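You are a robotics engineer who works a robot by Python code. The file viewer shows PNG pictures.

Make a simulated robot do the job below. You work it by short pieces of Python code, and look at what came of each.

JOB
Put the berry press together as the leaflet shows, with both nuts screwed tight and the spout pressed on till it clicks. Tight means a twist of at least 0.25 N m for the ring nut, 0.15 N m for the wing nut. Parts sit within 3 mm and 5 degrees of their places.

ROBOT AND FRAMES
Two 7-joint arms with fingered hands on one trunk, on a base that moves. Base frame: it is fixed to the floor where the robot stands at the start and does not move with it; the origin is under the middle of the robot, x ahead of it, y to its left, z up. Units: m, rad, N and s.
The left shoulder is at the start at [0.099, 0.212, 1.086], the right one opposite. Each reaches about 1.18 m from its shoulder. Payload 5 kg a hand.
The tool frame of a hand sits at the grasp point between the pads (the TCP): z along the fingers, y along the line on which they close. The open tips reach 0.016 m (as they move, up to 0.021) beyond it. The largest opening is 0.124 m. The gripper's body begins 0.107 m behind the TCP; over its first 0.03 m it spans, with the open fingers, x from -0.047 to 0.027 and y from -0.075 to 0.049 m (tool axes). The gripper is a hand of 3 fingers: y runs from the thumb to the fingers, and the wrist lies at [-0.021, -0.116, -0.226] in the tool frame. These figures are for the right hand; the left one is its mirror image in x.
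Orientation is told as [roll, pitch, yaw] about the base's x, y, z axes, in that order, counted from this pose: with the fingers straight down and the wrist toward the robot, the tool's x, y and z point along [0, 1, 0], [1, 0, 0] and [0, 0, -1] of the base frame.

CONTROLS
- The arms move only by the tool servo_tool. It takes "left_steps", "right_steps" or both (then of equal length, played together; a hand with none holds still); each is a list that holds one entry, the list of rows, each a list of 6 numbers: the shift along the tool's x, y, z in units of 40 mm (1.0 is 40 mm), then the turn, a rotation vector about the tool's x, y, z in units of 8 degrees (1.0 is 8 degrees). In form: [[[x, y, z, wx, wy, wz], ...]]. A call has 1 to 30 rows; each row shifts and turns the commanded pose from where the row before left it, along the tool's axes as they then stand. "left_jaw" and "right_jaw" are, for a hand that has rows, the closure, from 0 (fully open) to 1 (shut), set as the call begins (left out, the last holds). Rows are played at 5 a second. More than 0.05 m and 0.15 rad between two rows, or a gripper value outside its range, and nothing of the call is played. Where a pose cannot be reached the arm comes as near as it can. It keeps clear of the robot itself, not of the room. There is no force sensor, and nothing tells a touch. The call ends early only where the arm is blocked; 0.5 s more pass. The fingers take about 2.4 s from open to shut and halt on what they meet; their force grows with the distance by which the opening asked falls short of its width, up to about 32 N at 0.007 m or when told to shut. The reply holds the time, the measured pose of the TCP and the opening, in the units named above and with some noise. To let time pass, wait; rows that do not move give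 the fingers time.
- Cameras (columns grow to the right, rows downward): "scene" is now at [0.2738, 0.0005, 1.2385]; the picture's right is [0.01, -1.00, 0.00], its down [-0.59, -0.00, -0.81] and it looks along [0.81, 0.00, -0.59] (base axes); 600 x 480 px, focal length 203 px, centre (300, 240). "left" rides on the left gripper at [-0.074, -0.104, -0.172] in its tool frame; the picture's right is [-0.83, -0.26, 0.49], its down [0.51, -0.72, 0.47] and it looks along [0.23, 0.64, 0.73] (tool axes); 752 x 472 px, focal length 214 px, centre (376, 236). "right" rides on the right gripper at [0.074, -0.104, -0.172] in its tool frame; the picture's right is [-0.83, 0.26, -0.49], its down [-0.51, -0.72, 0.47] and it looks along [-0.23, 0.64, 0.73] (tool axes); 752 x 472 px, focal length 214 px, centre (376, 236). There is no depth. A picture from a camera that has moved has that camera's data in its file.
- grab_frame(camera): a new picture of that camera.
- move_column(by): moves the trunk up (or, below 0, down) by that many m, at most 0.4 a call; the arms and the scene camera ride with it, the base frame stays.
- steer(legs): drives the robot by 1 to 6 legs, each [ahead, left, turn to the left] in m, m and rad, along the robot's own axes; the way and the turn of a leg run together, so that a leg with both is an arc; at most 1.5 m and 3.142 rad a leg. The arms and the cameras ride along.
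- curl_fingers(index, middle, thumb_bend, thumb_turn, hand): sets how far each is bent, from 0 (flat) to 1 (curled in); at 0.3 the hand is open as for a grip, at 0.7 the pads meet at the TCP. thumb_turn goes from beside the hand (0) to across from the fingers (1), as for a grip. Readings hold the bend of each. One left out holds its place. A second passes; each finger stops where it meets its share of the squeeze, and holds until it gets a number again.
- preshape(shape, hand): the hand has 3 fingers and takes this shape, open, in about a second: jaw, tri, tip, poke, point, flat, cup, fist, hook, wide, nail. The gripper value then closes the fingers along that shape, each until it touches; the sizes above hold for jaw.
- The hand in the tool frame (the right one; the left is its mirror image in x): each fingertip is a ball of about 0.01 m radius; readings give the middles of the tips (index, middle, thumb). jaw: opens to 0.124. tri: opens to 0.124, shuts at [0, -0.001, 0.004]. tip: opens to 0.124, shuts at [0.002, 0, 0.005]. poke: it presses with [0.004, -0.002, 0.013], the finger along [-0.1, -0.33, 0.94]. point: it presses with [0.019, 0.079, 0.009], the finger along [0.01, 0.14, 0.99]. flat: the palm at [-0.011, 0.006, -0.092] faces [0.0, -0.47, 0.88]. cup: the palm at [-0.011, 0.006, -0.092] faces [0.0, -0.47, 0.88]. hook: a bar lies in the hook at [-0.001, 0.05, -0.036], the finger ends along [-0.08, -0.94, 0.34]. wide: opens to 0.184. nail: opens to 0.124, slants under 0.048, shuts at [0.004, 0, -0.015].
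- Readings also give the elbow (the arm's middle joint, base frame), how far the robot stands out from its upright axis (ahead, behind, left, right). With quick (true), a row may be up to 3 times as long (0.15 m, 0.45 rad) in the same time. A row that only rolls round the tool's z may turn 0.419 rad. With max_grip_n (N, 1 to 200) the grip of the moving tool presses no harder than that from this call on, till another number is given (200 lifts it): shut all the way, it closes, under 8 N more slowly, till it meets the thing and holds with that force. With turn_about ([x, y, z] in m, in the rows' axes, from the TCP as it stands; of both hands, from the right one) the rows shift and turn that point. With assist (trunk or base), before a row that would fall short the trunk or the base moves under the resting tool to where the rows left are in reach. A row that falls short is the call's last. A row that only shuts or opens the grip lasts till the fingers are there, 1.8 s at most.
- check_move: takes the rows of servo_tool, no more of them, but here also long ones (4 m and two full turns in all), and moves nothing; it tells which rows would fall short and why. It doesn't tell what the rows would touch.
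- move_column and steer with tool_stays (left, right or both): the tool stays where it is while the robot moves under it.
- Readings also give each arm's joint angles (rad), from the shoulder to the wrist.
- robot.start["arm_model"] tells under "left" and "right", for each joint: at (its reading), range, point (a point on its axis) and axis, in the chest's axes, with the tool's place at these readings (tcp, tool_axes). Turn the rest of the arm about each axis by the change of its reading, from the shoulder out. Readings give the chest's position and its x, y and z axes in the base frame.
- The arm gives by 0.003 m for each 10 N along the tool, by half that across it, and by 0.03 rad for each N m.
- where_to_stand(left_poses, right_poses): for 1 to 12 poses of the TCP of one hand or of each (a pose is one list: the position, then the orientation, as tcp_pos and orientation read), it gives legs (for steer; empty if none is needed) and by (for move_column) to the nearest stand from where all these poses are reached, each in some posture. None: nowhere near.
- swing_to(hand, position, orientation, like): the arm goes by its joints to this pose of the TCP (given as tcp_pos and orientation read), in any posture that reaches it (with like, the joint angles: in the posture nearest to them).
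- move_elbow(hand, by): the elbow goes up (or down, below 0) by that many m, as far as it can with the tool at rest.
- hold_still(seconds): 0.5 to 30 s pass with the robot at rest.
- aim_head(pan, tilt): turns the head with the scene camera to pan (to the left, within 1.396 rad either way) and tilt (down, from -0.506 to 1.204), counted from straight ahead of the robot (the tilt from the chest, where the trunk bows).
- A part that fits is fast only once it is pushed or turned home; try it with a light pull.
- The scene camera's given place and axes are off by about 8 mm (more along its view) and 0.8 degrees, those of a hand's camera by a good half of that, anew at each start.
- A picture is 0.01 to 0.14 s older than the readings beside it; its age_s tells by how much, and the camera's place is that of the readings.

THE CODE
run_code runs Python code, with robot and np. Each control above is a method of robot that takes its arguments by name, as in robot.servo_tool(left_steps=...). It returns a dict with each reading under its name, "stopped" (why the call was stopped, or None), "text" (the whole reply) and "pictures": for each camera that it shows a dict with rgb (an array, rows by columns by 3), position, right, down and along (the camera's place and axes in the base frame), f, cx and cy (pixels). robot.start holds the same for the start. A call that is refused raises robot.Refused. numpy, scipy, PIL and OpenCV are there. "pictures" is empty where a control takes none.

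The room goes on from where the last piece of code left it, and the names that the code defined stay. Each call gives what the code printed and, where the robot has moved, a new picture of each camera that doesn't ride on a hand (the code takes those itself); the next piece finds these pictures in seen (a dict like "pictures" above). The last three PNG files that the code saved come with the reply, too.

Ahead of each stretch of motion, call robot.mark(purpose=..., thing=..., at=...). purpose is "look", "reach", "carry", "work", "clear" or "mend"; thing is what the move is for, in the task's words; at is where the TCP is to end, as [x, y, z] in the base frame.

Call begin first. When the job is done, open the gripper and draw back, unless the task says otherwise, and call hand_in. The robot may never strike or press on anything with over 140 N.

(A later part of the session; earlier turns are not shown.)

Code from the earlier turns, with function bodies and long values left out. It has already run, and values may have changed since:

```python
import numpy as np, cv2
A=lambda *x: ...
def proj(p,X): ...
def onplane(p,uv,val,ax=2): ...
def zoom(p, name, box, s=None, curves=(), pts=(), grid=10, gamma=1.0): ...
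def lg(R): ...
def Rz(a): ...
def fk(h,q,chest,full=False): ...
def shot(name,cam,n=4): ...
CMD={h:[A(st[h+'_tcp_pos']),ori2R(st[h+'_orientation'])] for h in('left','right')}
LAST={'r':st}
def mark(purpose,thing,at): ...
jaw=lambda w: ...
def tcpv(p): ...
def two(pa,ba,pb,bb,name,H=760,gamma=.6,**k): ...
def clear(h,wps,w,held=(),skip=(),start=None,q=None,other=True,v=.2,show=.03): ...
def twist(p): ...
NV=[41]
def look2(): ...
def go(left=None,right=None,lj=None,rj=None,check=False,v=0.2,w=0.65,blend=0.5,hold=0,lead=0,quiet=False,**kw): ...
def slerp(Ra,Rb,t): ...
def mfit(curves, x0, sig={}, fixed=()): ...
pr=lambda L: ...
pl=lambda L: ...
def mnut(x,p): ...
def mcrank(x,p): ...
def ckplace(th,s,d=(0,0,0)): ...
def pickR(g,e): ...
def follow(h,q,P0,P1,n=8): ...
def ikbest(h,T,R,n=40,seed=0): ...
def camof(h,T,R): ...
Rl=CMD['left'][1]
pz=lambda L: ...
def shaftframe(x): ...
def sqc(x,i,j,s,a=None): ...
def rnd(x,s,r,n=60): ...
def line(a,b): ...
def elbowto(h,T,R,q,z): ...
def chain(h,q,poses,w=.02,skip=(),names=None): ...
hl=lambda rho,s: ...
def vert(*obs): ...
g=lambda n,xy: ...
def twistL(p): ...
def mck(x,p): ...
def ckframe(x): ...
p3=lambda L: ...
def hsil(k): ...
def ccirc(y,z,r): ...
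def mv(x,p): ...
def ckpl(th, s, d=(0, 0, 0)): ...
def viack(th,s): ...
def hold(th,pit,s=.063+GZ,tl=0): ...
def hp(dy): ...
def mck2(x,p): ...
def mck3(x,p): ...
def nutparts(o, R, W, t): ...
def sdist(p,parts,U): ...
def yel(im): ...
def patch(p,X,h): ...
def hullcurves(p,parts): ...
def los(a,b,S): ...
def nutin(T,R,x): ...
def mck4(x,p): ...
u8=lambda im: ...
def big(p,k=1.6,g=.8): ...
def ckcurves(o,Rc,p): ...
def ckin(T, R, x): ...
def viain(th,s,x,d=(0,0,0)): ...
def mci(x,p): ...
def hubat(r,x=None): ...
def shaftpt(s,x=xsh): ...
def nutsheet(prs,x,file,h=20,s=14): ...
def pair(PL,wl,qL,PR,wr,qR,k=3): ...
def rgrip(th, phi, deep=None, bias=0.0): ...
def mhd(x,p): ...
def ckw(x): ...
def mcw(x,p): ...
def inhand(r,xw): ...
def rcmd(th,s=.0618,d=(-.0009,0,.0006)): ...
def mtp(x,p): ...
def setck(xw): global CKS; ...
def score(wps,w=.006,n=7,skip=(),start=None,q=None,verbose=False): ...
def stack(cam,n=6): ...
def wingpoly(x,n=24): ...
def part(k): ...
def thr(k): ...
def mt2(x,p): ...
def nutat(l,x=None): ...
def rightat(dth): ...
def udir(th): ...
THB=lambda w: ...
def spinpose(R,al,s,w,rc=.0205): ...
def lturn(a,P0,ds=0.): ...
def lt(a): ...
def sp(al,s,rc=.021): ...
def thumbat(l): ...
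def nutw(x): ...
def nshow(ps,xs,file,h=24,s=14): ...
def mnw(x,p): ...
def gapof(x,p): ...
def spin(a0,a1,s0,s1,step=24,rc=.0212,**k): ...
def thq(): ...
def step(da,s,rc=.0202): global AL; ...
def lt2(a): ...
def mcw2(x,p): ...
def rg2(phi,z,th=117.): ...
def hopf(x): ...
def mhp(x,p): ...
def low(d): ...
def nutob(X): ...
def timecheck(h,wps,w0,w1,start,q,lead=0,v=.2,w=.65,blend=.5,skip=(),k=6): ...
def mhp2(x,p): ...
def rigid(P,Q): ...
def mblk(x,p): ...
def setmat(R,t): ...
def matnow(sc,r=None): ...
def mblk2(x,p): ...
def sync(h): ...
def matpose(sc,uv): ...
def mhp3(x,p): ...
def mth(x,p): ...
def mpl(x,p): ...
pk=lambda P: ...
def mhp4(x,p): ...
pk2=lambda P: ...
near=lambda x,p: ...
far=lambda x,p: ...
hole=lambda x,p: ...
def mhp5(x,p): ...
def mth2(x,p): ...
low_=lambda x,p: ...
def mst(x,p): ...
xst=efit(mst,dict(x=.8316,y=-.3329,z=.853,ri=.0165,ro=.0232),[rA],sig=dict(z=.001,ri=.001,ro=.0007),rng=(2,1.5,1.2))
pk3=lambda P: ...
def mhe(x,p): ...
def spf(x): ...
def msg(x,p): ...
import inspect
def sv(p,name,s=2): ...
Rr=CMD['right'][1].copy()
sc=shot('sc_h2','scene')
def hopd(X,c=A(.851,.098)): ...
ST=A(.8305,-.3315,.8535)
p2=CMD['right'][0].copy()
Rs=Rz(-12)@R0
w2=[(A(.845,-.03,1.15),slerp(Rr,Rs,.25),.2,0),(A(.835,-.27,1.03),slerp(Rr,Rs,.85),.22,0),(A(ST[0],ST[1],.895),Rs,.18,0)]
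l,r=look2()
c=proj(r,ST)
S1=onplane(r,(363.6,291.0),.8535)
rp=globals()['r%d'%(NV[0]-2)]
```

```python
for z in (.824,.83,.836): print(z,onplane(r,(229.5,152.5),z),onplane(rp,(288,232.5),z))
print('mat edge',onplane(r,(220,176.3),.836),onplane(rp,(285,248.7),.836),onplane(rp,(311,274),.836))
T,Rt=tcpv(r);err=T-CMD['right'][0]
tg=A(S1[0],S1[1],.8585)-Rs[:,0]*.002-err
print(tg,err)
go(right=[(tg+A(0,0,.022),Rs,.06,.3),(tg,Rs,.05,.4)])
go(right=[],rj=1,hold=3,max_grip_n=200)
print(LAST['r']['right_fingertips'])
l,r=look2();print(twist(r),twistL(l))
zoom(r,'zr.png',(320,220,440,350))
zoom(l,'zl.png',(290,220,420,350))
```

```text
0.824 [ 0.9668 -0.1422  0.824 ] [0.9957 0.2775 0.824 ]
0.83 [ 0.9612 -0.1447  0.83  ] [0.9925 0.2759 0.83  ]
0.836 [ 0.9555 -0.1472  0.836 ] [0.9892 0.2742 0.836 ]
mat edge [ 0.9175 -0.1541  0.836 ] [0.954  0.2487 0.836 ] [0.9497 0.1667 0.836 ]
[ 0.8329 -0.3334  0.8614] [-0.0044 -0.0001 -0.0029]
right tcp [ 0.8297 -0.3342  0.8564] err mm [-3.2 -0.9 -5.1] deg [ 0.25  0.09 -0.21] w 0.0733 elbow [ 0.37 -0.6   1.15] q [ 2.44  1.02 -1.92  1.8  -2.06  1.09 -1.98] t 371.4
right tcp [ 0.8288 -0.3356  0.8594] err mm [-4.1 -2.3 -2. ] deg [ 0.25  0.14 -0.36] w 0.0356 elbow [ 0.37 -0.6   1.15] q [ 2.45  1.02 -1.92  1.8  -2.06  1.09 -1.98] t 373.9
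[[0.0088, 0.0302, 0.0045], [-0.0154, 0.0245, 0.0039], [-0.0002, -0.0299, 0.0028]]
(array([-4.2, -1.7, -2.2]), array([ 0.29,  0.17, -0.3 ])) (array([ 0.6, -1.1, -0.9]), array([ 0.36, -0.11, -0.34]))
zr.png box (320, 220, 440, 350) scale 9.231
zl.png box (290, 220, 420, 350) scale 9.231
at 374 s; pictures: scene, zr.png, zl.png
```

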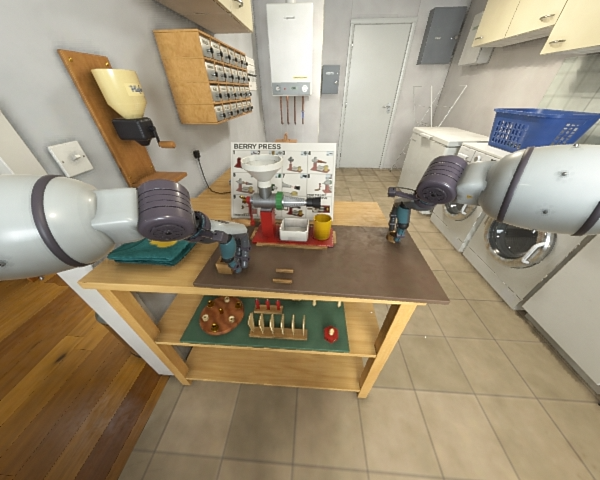

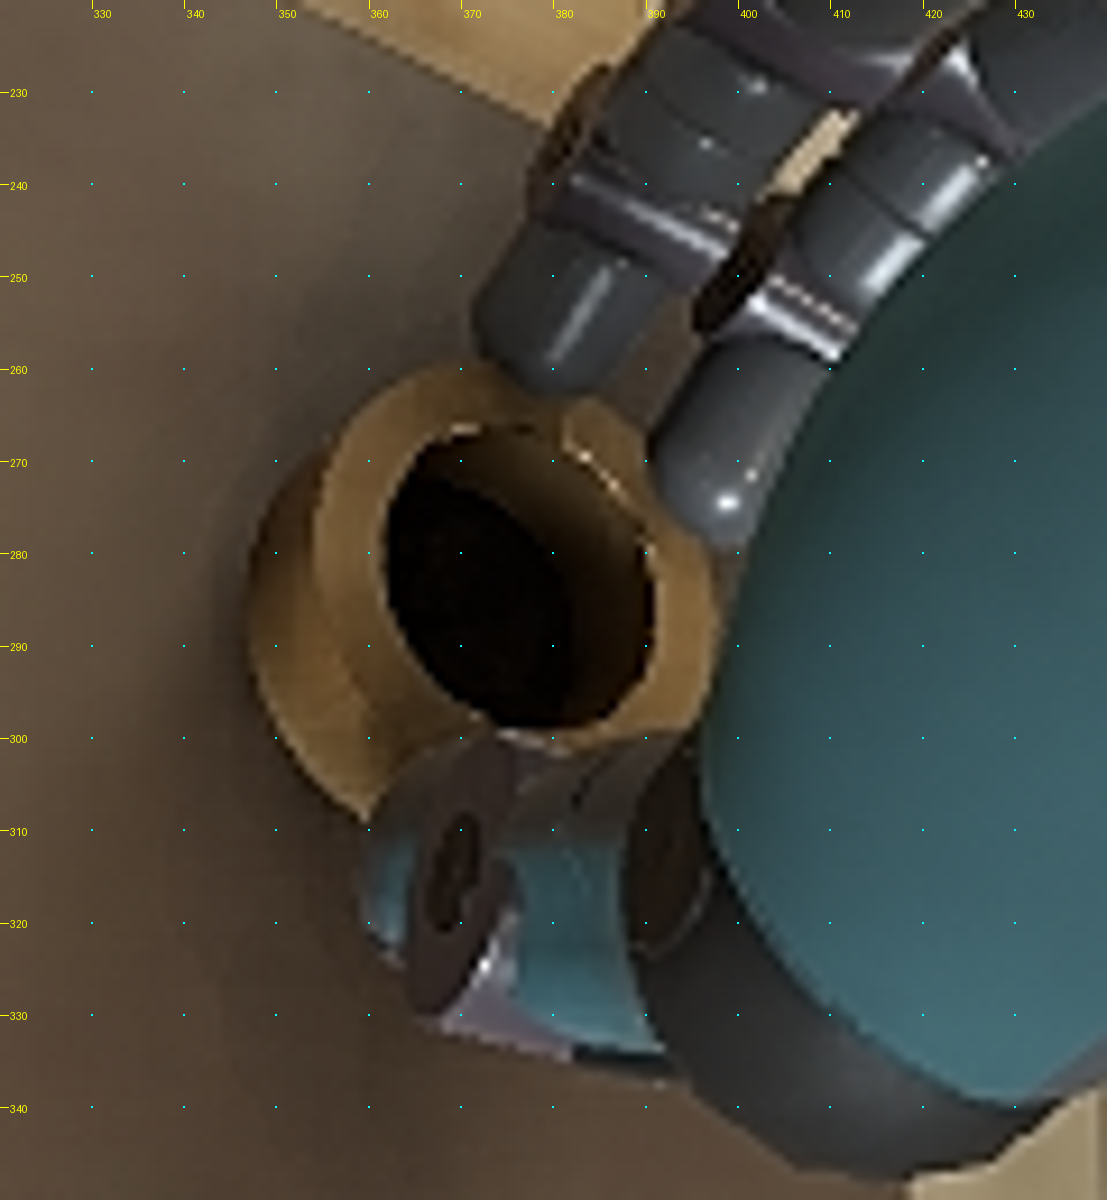

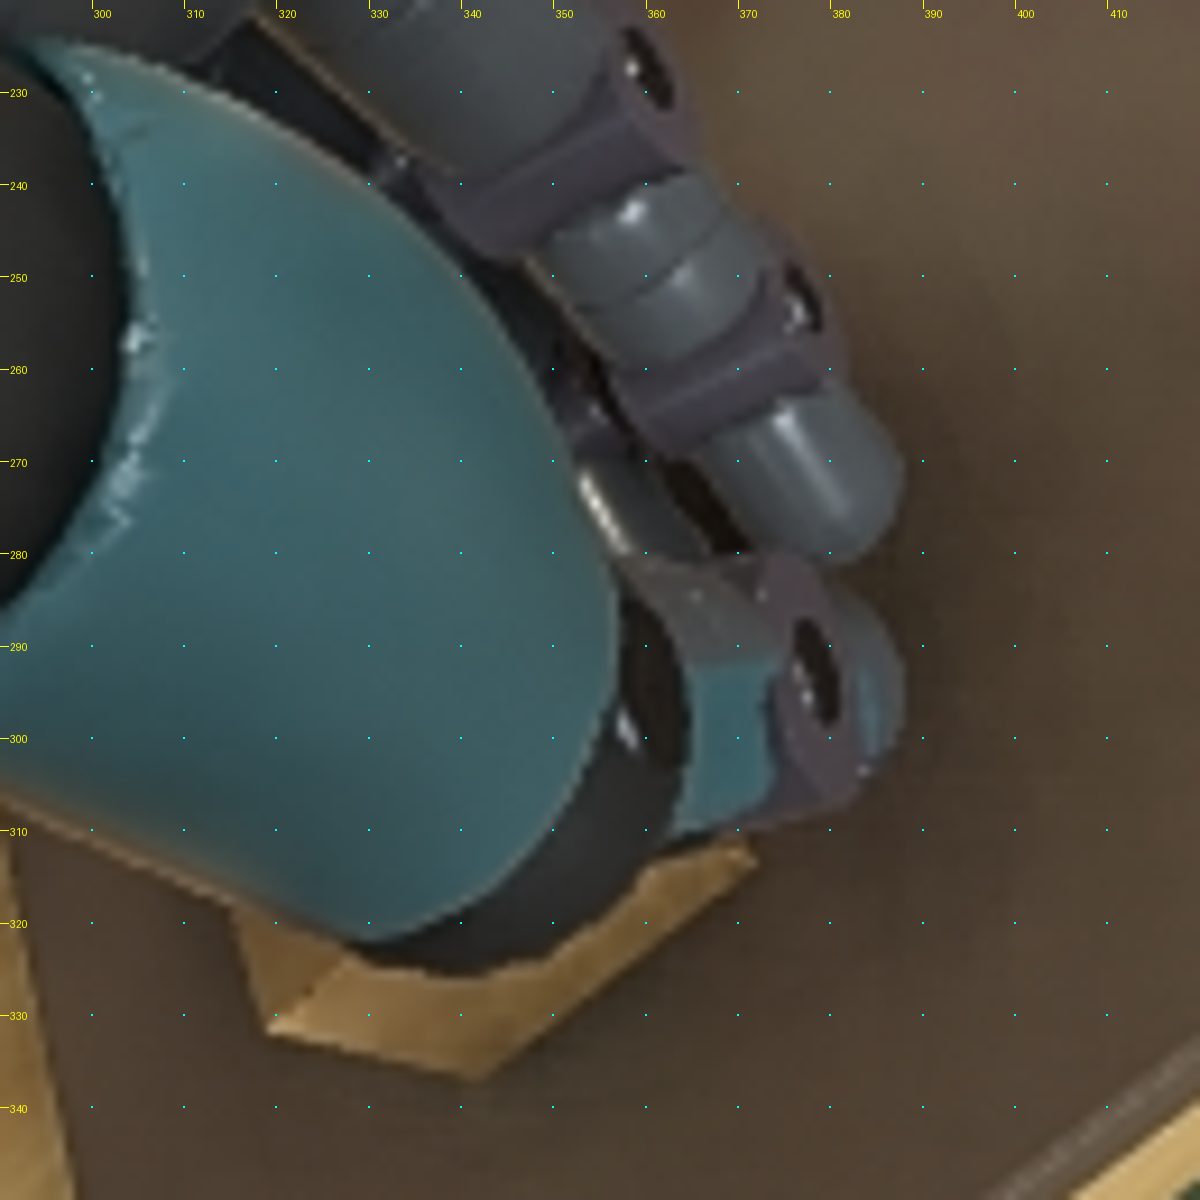

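```python
tg2=CMD['right'][0]+A(0,0.001,-.0062)
go(right=[(tg2,Rs,.02,.5)],rj=jaw(.058),lead=2)
print(LAST['r']['right_fingertips'])
l,r=look2();print(twist(r),tcpv(r)[0])
zoom(r,'zr.png',(320,220,440,350))
```

```text
right tcp [ 0.8304 -0.3334  0.8518] err mm [-2.5 -1.  -3.4] deg [ 0.28 -0.03 -0.24] w 0.0578 elbow [ 0.37 -0.6   1.15] q [ 2.44  1.02 -1.92  1.8  -2.07  1.08 -1.98] t 376.5
[[0.0095, 0.0397, 0.0051], [-0.0147, 0.0379, 0.0054], [-0.0006, -0.0392, 0.0036]]
(array([-2.4, -1. , -3.3]), array([ 0.32, -0.03, -0.23])) [ 0.8304 -0.3332  0.8519]
zr.png box (320, 220, 440, 350) scale 9.231
at 377 s; pictures: scene, zr.png
```

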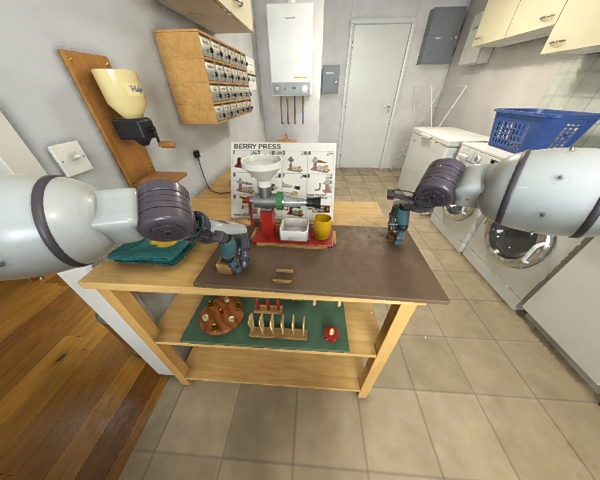

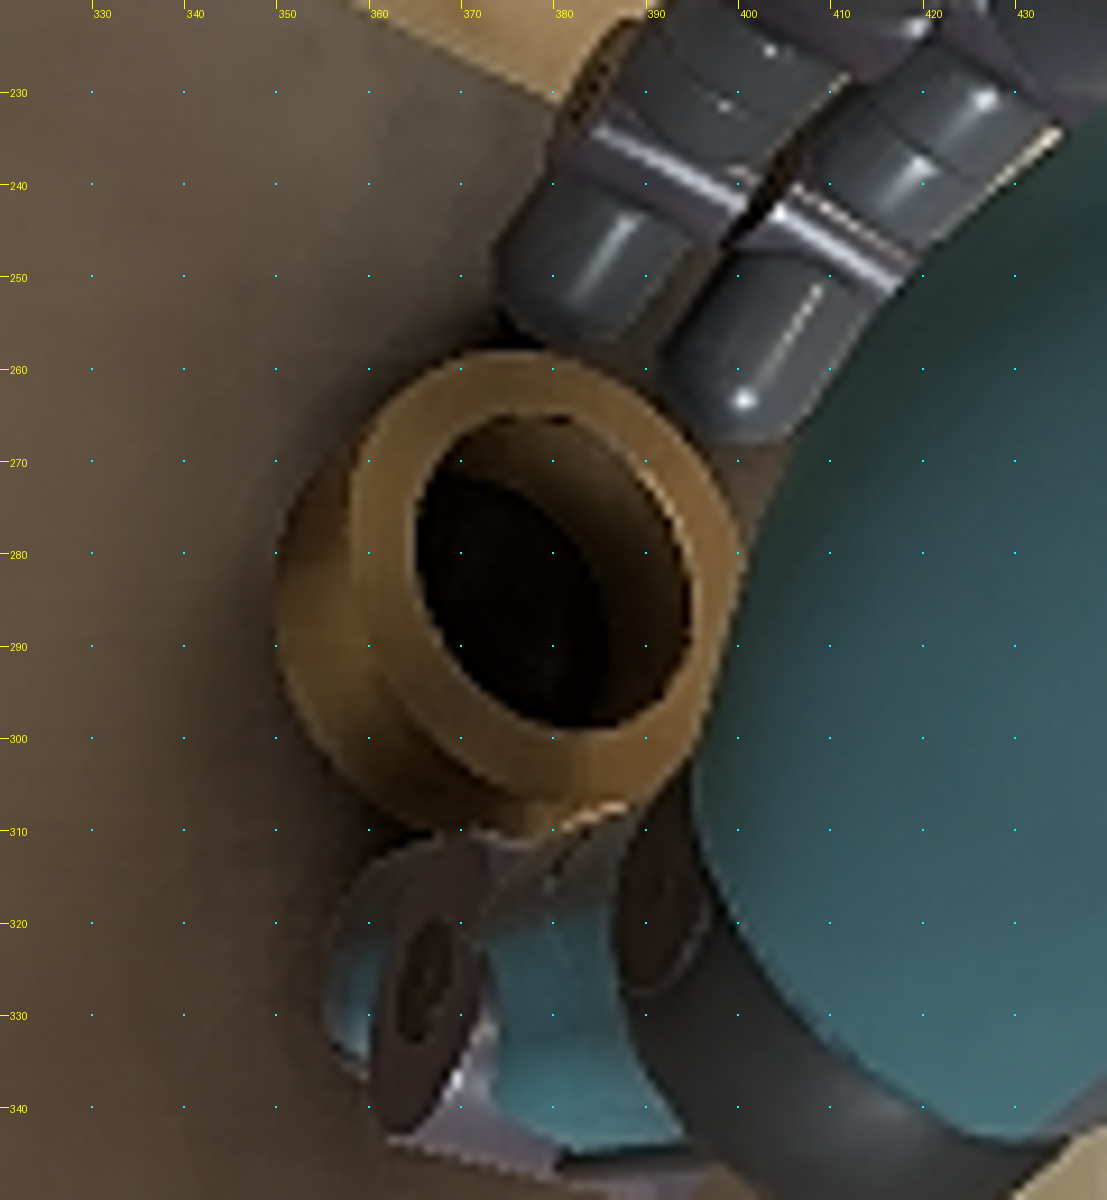

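```python
go(right=[],rj=1,hold=2)
print(LAST['r']['right_fingertips'])
assert LAST['r']['right_gripper_width']>.0395
pl,Rl=CMD['left'][0].copy(),CMD['left'][1].copy();pr=CMD['right'][0].copy()
mark('mend','mat',pr+A(.027,.052,0))
go(left=[(pl+A(.007,.031,0),Rl,.02,1.8)],right=[(pr+A(.016,.033,0),Rs,.02,1.8)])
print(LAST['r']['right_fingertips'],LAST['r']['robot x, y, heading'])
l,r=look2();print(twist(r),twistL(l))
sc=shot('sc_m1','scene')
two(sc,(170,265,220,300),sc,(415,280,465,315),'z1.png',H=500,gamma=1.0)
sv(r,'r_now');sv(l,'l_now')
```

```text
right tcp [ 0.8305 -0.3335  0.8513] err mm [-2.4 -1.1 -3.9] deg [ 0.33 -0.04 -0.2 ] w 0.0383 elbow [ 0.37 -0.6   1.15] q [ 2.44  1.02 -1.92  1.8  -2.07  1.08 -1.98] t 379.0
[[0.008, 0.029, 0.0047], [-0.016, 0.0239, 0.0042], [0.0, -0.0319, 0.0032]]
Traceback (most recent call last):
  File "code251", line 3, in <module>
    assert LAST['r']['right_gripper_width']>.0395
           ^^^^^^^^^^^^^^^^^^^^^^^^^^^^^^^^^^^^^^
AssertionError
at 379 s; pictures: scene
```

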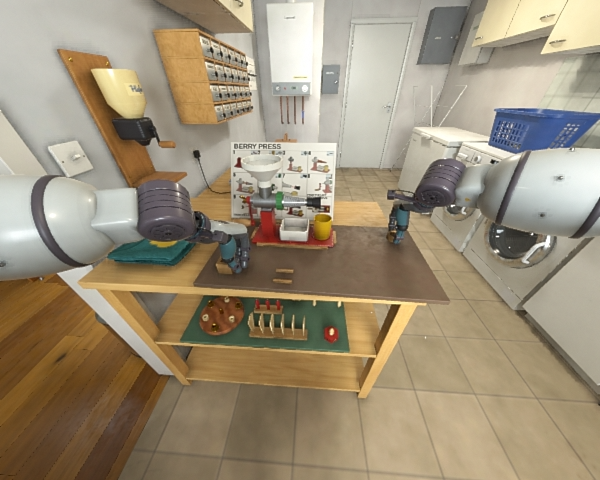

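```python
l,r=look2();print(twist(r))
zoom(r,'zr.png',(320,220,440,350))
```

```text
(array([-2.4, -1.3, -3.9]), array([ 0.35, -0.02, -0.2 ]))
zr.png box (320, 220, 440, 350) scale 9.231
at 379 s; pictures: zr.png
```

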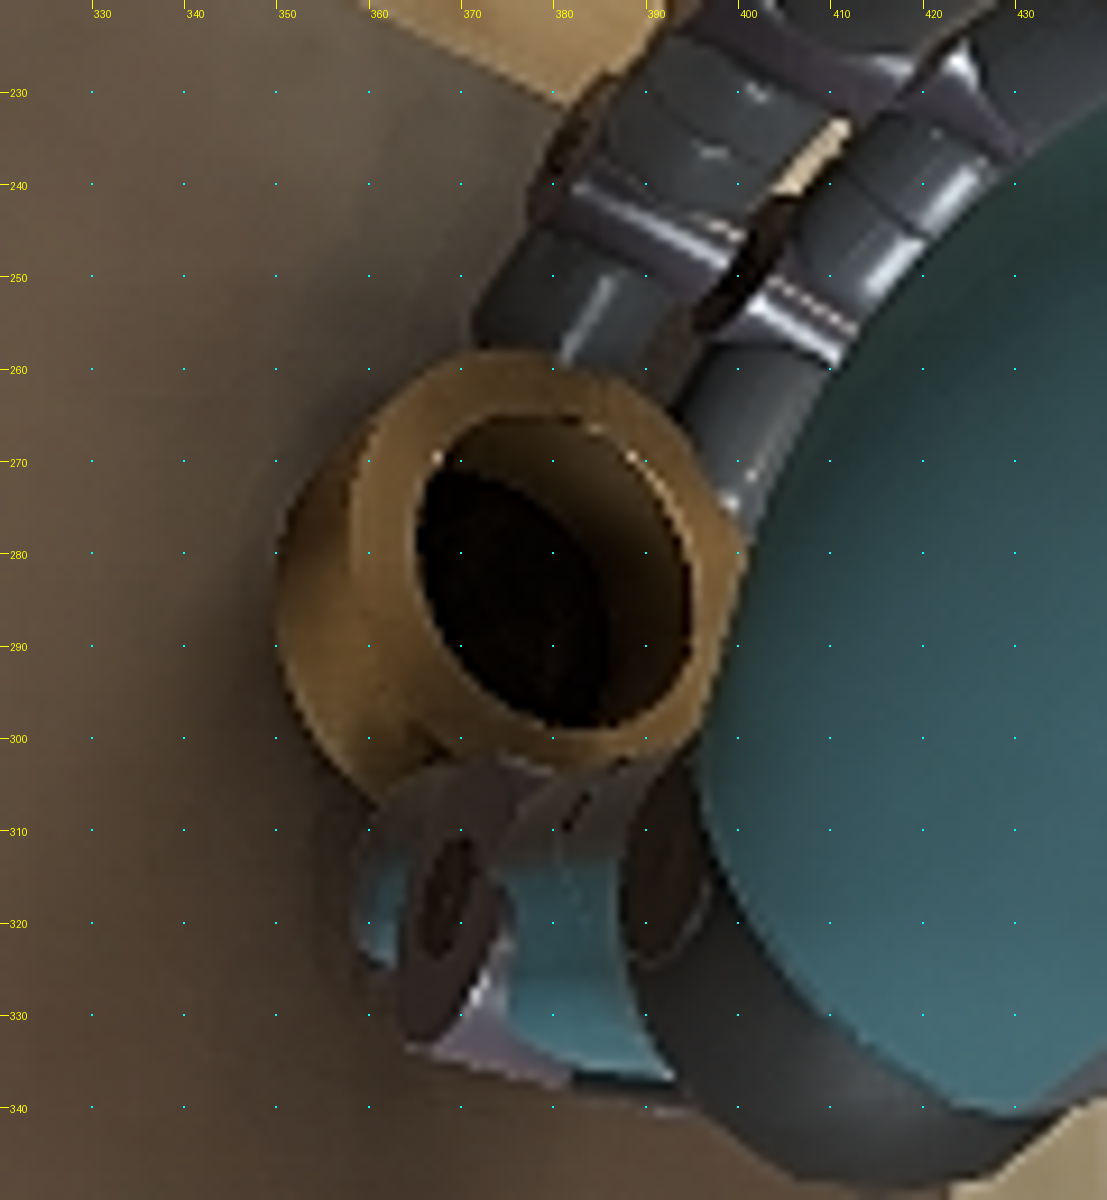

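```python
pl,Rl=CMD['left'][0].copy(),CMD['left'][1].copy();pr=CMD['right'][0].copy()
mark('mend','mat',pr+A(.027,.052,0))
go(left=[(pl+A(.007,.031,0),Rl,.02,1.8)],right=[(pr+A(.016,.033,0),Rs,.02,1.8)])
print(LAST['r']['right_fingertips'],LAST['r']['robot x, y, heading'])
l,r=look2();print(twist(r),twistL(l))
sc=shot('sc_m1','scene')
two(sc,(170,265,220,300),sc,(415,280,465,315),'z1.png',H=500,gamma=1.0)
sv(r,'r_now');sv(l,'l_now')
```

```text
STOPPED stopped in row 11 (left hand): the arm was blocked; the commanded pose is now the measured one
left tcp [0.671  0.1624 0.8577] err mm [ -8.8 -29.8  -1.1] deg [-1.61  0.33 -3.83] w 0.0022 elbow [0.35 0.62 1.11] q [ 2.28  1.09 -1.69  2.21  1.11 -1.01  0.93] t 381.6
right tcp [ 0.8456 -0.3052  0.8519] err mm [-3.3 -5.8 -3.3] deg [ 0.26 -0.34  0.14] w 0.017 elbow [ 0.39 -0.59  1.15] q [ 2.42  0.96 -1.9   1.78 -2.08  1.09 -1.95] t 381.6
clock: 381.6
left_tcp_pos: [0.6725, 0.1616, 0.8568]
left_orientation: [-0.071, -0.003, -0.358]
left_gripper_width: 0.0022
left_shape: jaw
left_bend: [0.7, 0.7, 0.69, 1.0]
left_fingertips: [[-0.0088, 0.0104, 0.0043], [0.0166, 0.0097, 0.004], [-0.0002, -0.0115, 0.0028]]
left_joint angles: [2.276, 1.091, -1.693, 2.211, 1.112, -1.014, 0.93]
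left_elbow: [0.3497, 0.6221, 1.1086]
right_tcp_pos: [0.8474, -0.3057, 0.853]
right_orientation: [0.001, -0.001, -0.207]
right_gripper_width: 0.017
right_shape: jaw
right_bend: [0.71, 0.66, 0.67, 1.0]
right_fingertips: [[0.0083, 0.009, 0.0005], [-0.0146, 0.0167, 0.004], [0.0045, -0.0042, -0.002]]
right_joint angles: [2.421, 0.962, -1.902, 1.777, -2.079, 1.093, -1.948]
right_elbow: [0.3943, -0.5857, 1.1498]
left joints allow a turn about the tool's z of: [3.665, -2.094]
right joints allow a turn about the tool's z of: [5.411, -0.698]
trunk travel left (down, up): [-0.282, 0.281]
robot x, y, heading: [0.0014, -0.0003, -0.001]
stands out: [0.912, 0.296, 0.698, 0.676]
chest position: [0.0828, -0.0005, 1.1051]
chest axes: [[0.8102, -0.0005, -0.5861], [0.0013, 1.0, 0.001], [0.5861, -0.0015, 0.8102]]
head pan, tilt: [0.005, 0.628]
stopped in row 11 (left hand): the arm was blocked; the commanded pose is now the measured one
Traceback (most recent call last):
  File "code253", line 3, in <module>
    go(left=[(pl+A(.007,.031,0),Rl,.02,1.8)],right=[(pr+A(.016,.033,0),Rs,.02,1.8)])
    ~~^^^^^^^^^^^^^^^^^^^^^^^^^^^^^^^^^^^^^^^^^^^^^^^^^^^^^^^^^^^^^^^^^^^^^^^^^^^^^^
  File "code88", line 18, in go
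    if r['stopped']: print(r['text']); raise RuntimeError('stopped')
                                       ^^^^^^^^^^^^^^^^^^^^^^^^^^^^^
RuntimeError: stopped
at 382 s; pictures: scene
```

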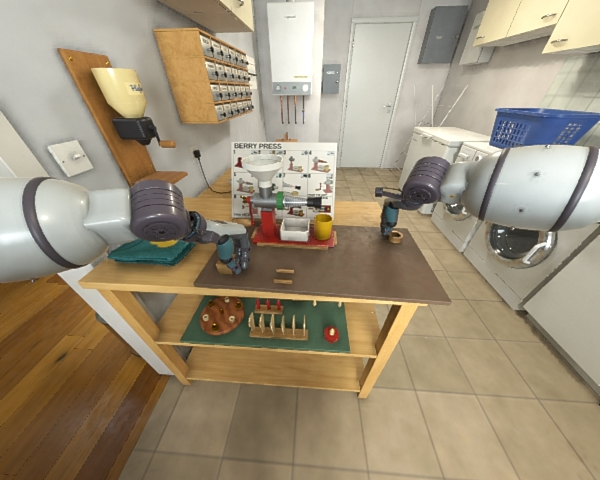

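```python
sync('left');sync('right')
l,r=look2();print(twist(r),twistL(l))
sc=shot('sc_m1','scene',8)
sv(r,'r_now');sv(l,'l_now')
zoom(sc,'z1.png',(70,170,470,330),grid=50)
```

```text
(array([-1.4,  1.2, -1.3]), array([ 0.23, -0.28,  0.02])) (array([-1.5, -0.4,  0.8]), array([-0.1 , -0.03, -0.31]))
z1.png box (70, 170, 470, 330) scale 3.5
at 382 s; pictures: r_now.png, l_now.png, z1.png
```

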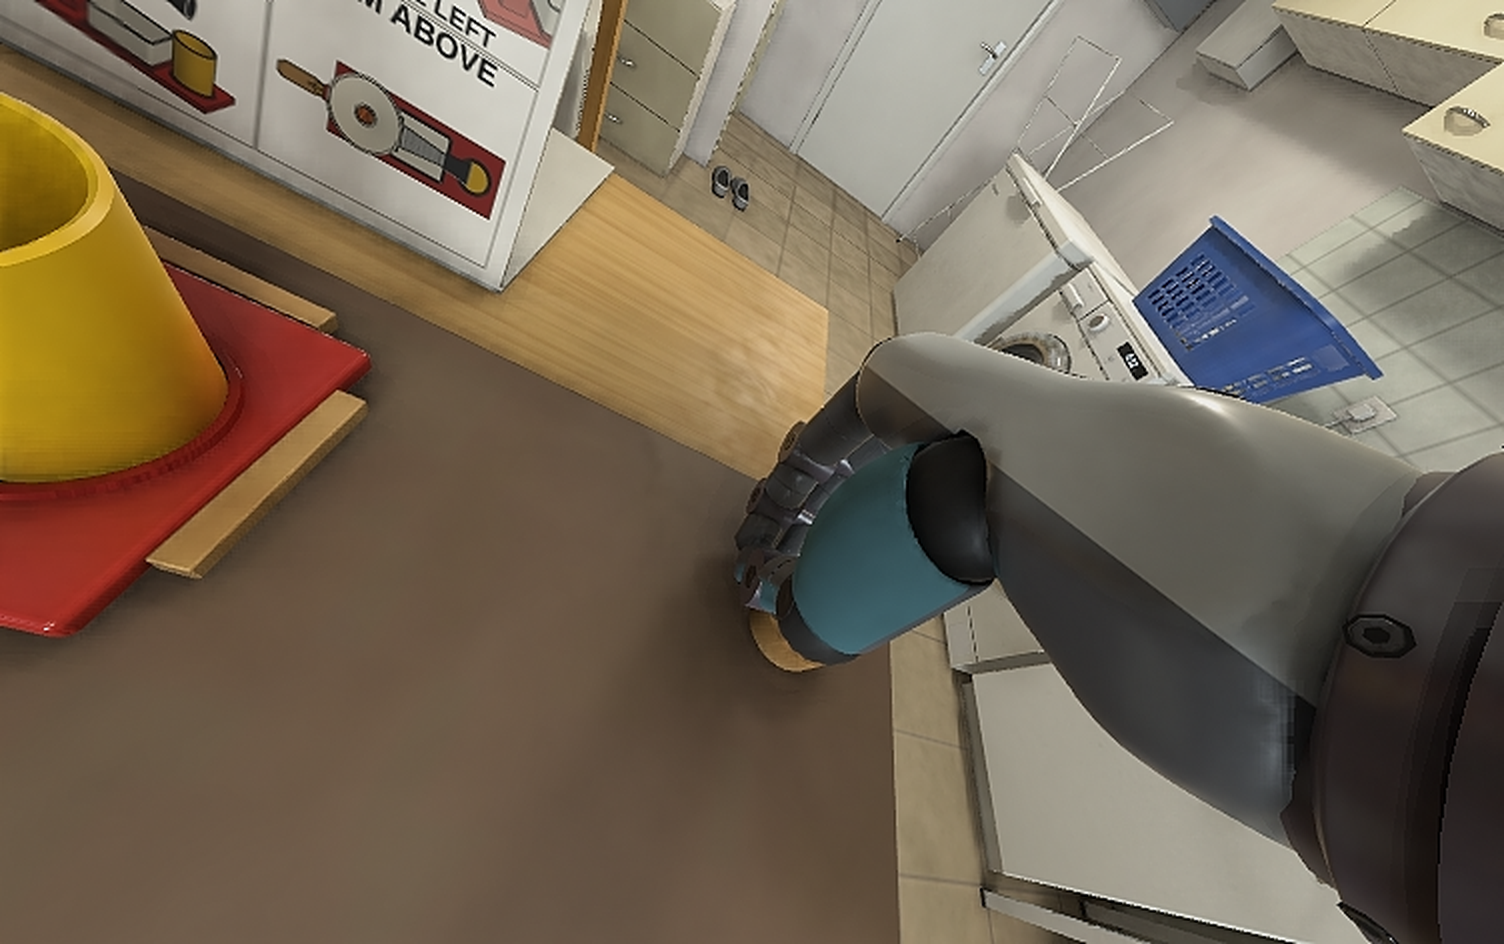

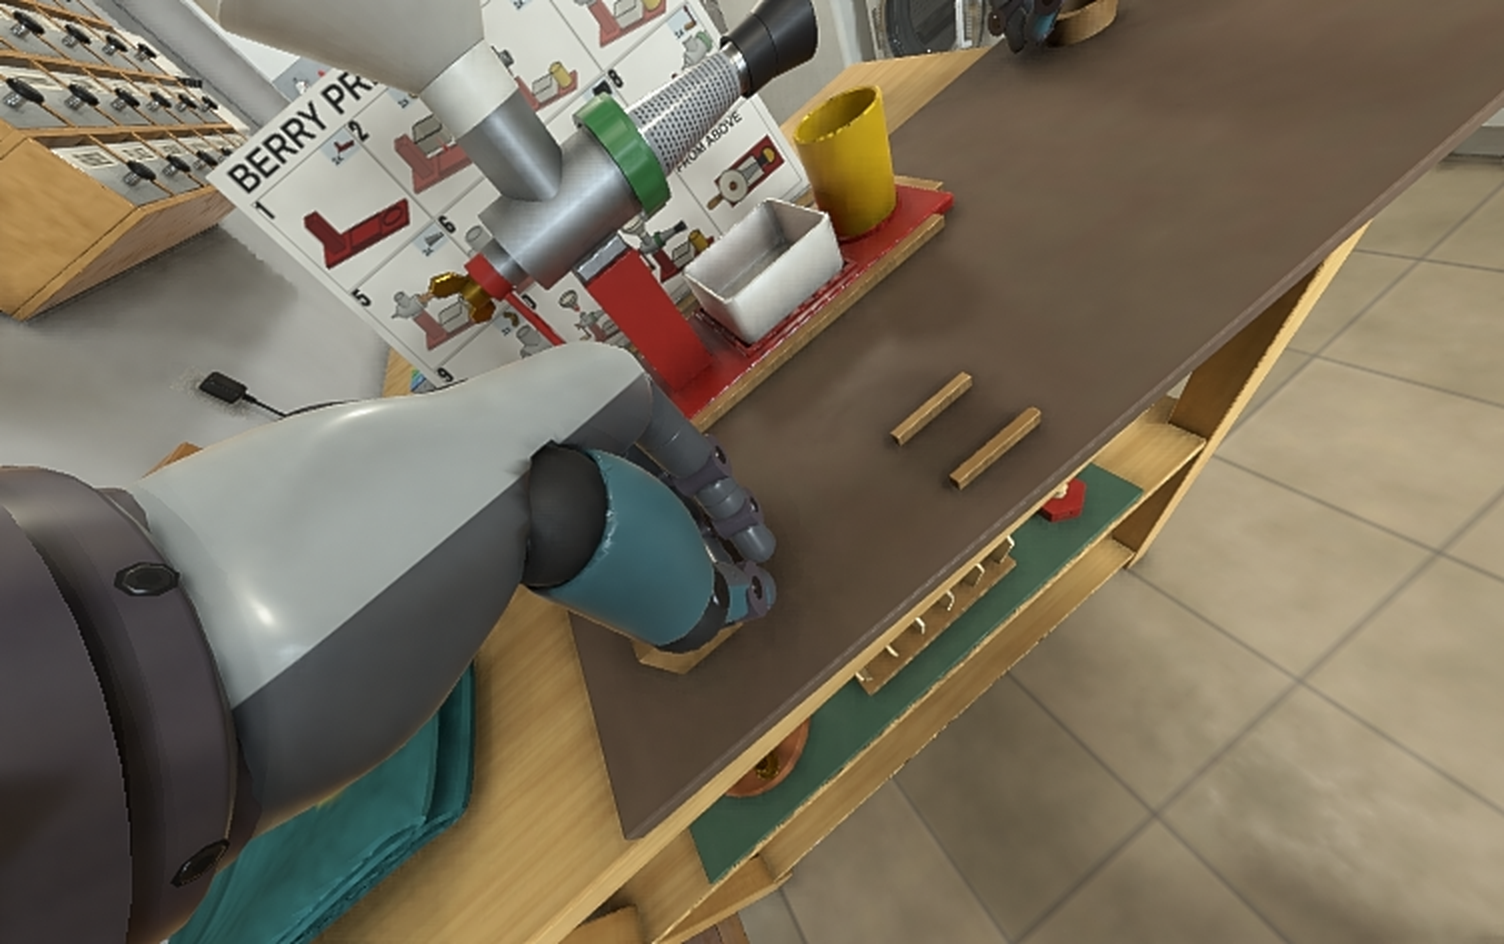

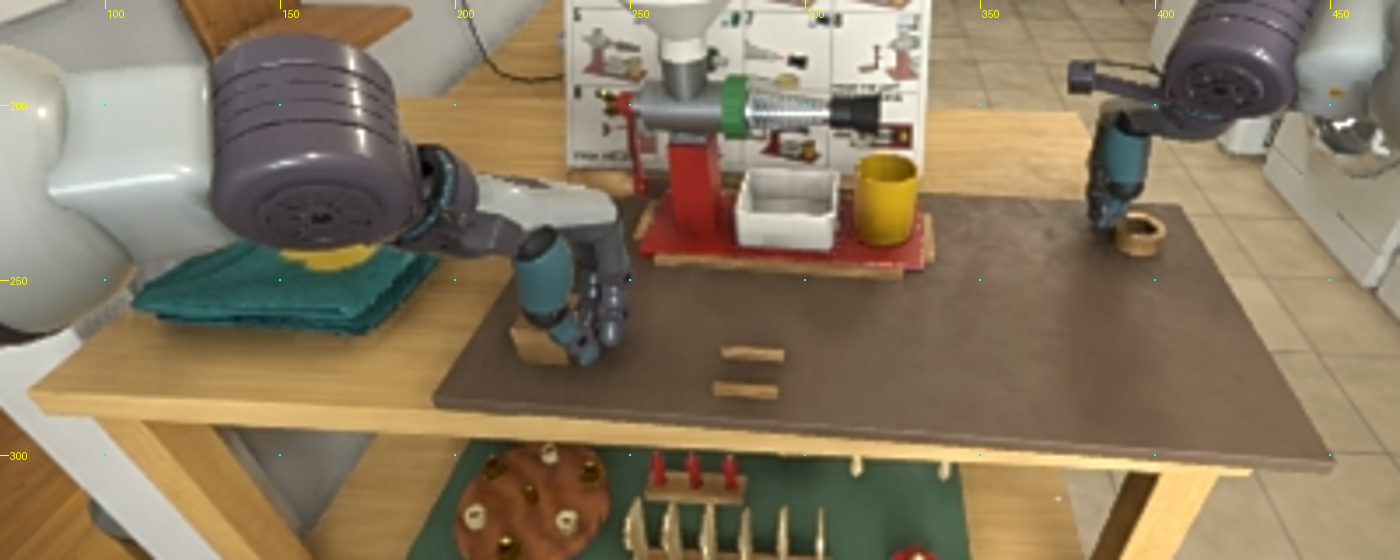

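```python
am=robot.start['arm_model']
print(am['right'].keys() if hasattr(am['right'],'keys') else type(am['right']))
print(am['right'])
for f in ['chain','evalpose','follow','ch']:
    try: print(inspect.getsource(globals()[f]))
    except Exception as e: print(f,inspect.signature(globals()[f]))
_=matpose(sc,[(193.6,284.5),(451.2,301.6)])
print('mat right edge',onplane(r,(445,325),.836),onplane(r,(449,470),.836))
print('table right edge',onplane(r,(414,158),.824),onplane(r,(413,198),.824))
zoom(r,'zr.png',(350,130,470,250))
zoom(r,'zr2.png',(360,280,520,470))
```

```text
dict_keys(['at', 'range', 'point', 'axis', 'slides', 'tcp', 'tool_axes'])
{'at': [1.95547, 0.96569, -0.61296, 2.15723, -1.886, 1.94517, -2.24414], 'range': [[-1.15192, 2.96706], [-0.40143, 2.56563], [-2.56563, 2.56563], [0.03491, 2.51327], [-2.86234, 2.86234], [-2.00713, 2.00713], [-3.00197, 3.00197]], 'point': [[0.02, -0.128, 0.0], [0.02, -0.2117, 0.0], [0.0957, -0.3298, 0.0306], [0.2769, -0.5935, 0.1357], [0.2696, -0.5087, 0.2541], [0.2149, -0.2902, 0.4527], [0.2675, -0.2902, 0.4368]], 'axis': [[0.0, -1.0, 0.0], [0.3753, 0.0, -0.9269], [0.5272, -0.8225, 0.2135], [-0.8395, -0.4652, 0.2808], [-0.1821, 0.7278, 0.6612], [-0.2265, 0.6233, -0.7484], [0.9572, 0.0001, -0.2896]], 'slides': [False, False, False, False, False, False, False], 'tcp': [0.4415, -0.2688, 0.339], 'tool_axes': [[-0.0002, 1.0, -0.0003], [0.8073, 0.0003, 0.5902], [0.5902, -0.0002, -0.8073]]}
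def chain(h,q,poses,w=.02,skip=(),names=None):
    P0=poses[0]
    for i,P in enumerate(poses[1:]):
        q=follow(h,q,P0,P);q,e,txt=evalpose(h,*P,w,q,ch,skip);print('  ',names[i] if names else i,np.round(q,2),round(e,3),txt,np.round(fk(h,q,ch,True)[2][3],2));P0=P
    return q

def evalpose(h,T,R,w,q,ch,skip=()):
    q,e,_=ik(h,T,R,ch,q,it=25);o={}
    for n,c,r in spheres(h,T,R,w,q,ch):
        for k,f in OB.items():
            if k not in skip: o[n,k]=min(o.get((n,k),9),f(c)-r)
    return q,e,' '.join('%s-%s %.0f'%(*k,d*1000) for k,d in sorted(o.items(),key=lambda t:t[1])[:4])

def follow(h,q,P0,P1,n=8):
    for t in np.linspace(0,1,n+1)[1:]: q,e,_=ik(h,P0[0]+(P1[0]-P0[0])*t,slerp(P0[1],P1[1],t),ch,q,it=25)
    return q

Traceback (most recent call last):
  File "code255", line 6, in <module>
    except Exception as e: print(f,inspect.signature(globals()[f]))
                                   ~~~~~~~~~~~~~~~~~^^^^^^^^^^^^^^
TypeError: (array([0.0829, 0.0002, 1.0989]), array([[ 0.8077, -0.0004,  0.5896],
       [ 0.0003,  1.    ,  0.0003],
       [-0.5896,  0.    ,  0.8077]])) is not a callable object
at 382 s; pictures: none, as the robot has not moved
```

```python
rr=LAST['r']
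ch=(A(rr['chest position']),A(rr['chest axes']).T)
def jac(h,q):
    T,R=fk(h,q,ch)[:2];J=np.zeros((6,7))
    for i in range(7):
        dq=np.array(q,float);dq[i]+=1e-4;T2,R2=fk(h,dq,ch)[:2];J[:3,i]=(T2-T)/1e-4;J[3:,i]=lg(R2@R.T)/1e-4
    return J
qL=A(rr['left_joint angles']);qR=A(rr['right_joint angles'])
np.set_printoptions(precision=3,suppress=True)
for d in ([0,1,0],[.3,.954,0]):
    print('left Nm/N',jac('left',qL)[:3].T@A(*d),' right',jac('right',qR)[:3].T@A(*d))
_=matpose(sc,[(193.6,284.5),(451.2,301.6)])
print('mat right edge',onplane(r,(445,325),.836),onplane(r,(449,470),.836))
print('table right edge',onplane(r,(414,158),.824),onplane(r,(413,198),.824))
zoom(r,'zr.png',(350,130,470,250))
zoom(r,'zr2.png',(360,280,520,470))
```

```text
left Nm/N [-0.001  0.553 -0.13  -0.327 -0.091 -0.225 -0.045]  right [-0.001 -0.676  0.228  0.459  0.137 -0.212  0.039]
left Nm/N [ 0.07   0.542 -0.062 -0.453 -0.145 -0.2   -0.043]  right [ 0.071 -0.672  0.28   0.339  0.084 -0.238  0.045]
yaw -1.1 centre [-23. -50.  -0.] corners [[-16.0, -47.0], [-29.0, -46.0], [-17.0, -54.0]] throat [-20. -52.  -0.] hopper [-28. -52.  -0.] res [[0.2, 2.0], [-0.2, -2.0]]
mat right edge [ 0.828 -0.396  0.836] [ 0.718 -0.386  0.836]
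table right edge [ 1.129 -0.37   0.824] [ 1.018 -0.365  0.824]
zr.png box (350, 130, 470, 250) scale 10.0
zr2.png box (360, 280, 520, 470) scale 6.316
at 382 s; pictures: zr.png, zr2.png
```

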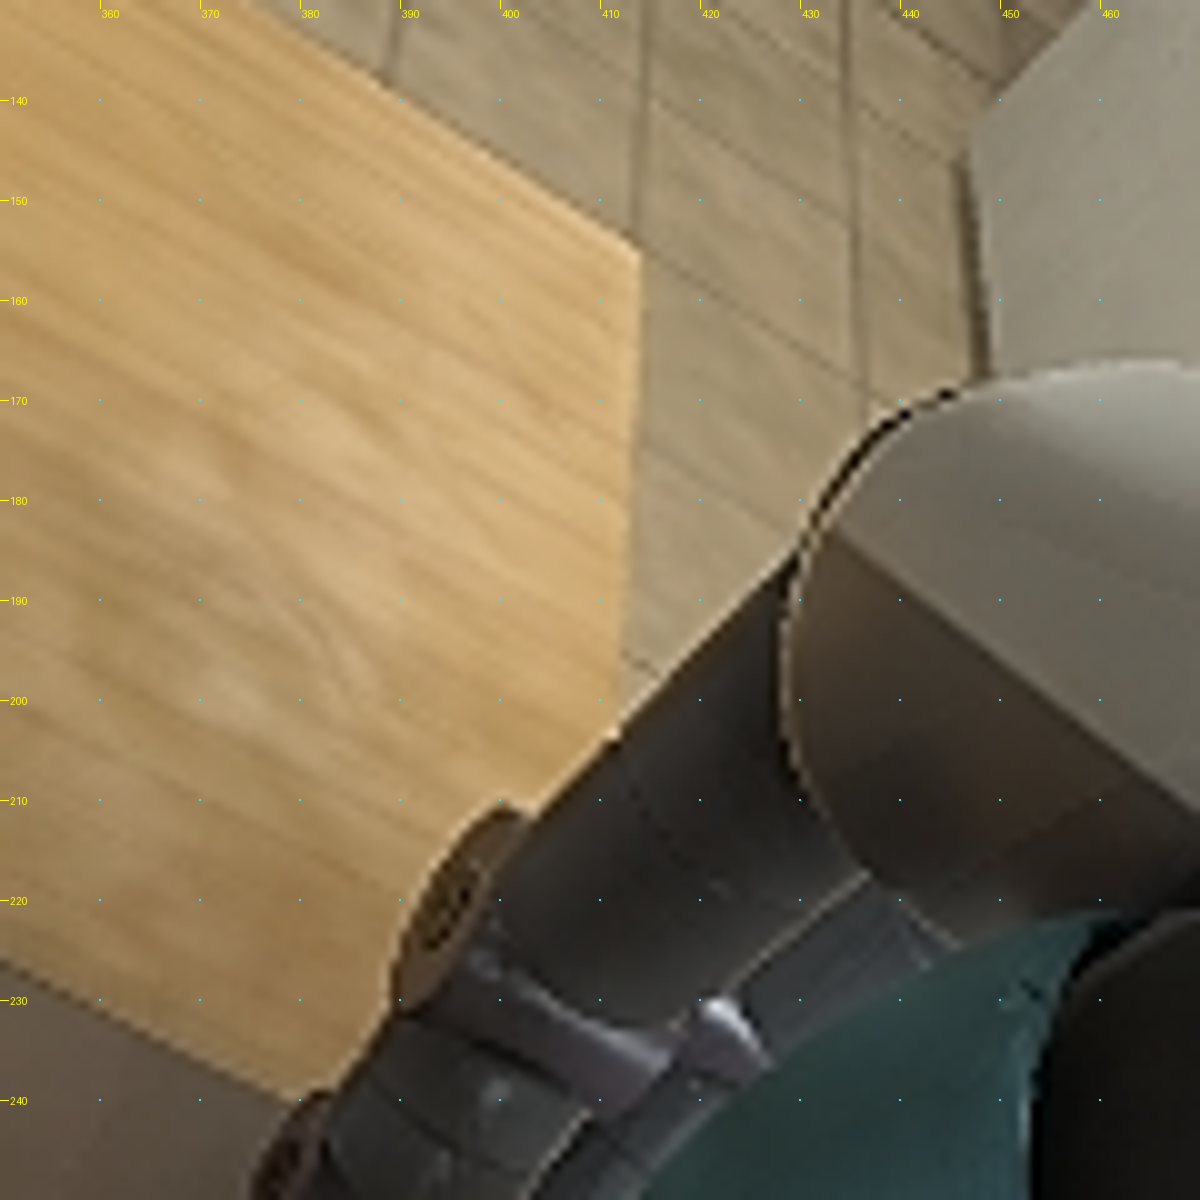

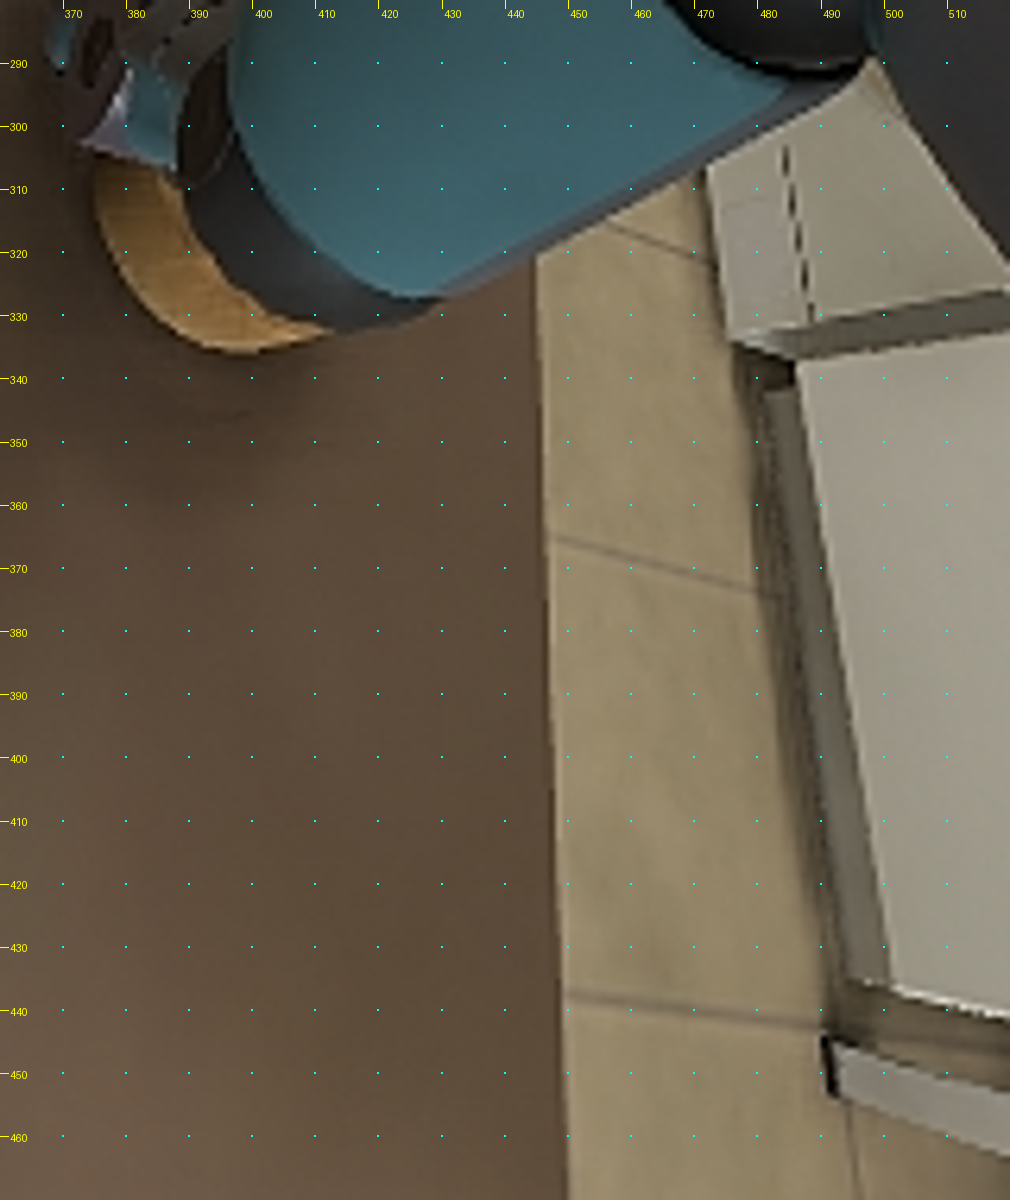

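```python
pr=CMD['right'][0].copy()
E=A(.802,-.4215,.8365)
mark('mend','mat',E)
wp=[(pr+A(.002,.004,.034),Rs,.07,.5),(A(.825,-.37,.897),Rs,.15,0),(A(E[0],E[1],.885),Rs,.12,0),(E,Rs,.07,.5)]
print(clear('right',wp,.0,skip=('table',),show=.03))
go(right=wp,check=True)
go(right=wp)
print(LAST['r']['right_fingertips'])
l,r=look2();print(twist(r),twistL(l),tcpv(r)[0])
zoom(r,'zr.png',(300,200,450,350))
sv(r,'r_now')
```

```text
middle-hopper -12@0; thumb-hopper -7@0; index-hopper 5@0 | ik 0.000 [ 2.43  1.18 -1.93  1.82 -2.07  1.02 -2.11] elbow [ 0.31 -0.64  1.13]
[ 2.431  1.181 -1.93   1.822 -2.07   1.015 -2.113]
14 rows: every row is in reach
right fingertips at the last pose, as now bent (base frame): [[0.806, -0.419, 0.833], [0.808, -0.443, 0.83], [0.792, -0.42, 0.836]]
right tcp [ 0.793 -0.424  0.834] err mm [-9.1 -2.6 -2.7] deg [ 0.12  0.13 -0.85] w 0.0001 elbow [ 0.3  -0.64  1.13] q [ 2.42  1.18 -1.92  1.83 -2.08  1.03 -2.1 ] t 385.0
[[0.012, 0.0061, 0.0036], [-0.0135, 0.0027, 0.0032], [0.0016, -0.003, 0.0019]]
(array([-9. , -3.1, -2.7]), array([ 0.11,  0.13, -0.85])) (array([-1.1,  0.5,  1.2]), array([ 0.28, -0.17,  0.45])) [ 0.793 -0.424  0.834]
zr.png box (300, 200, 450, 350) scale 8.0
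at 385 s; pictures: scene, zr.png, r_now.png
```

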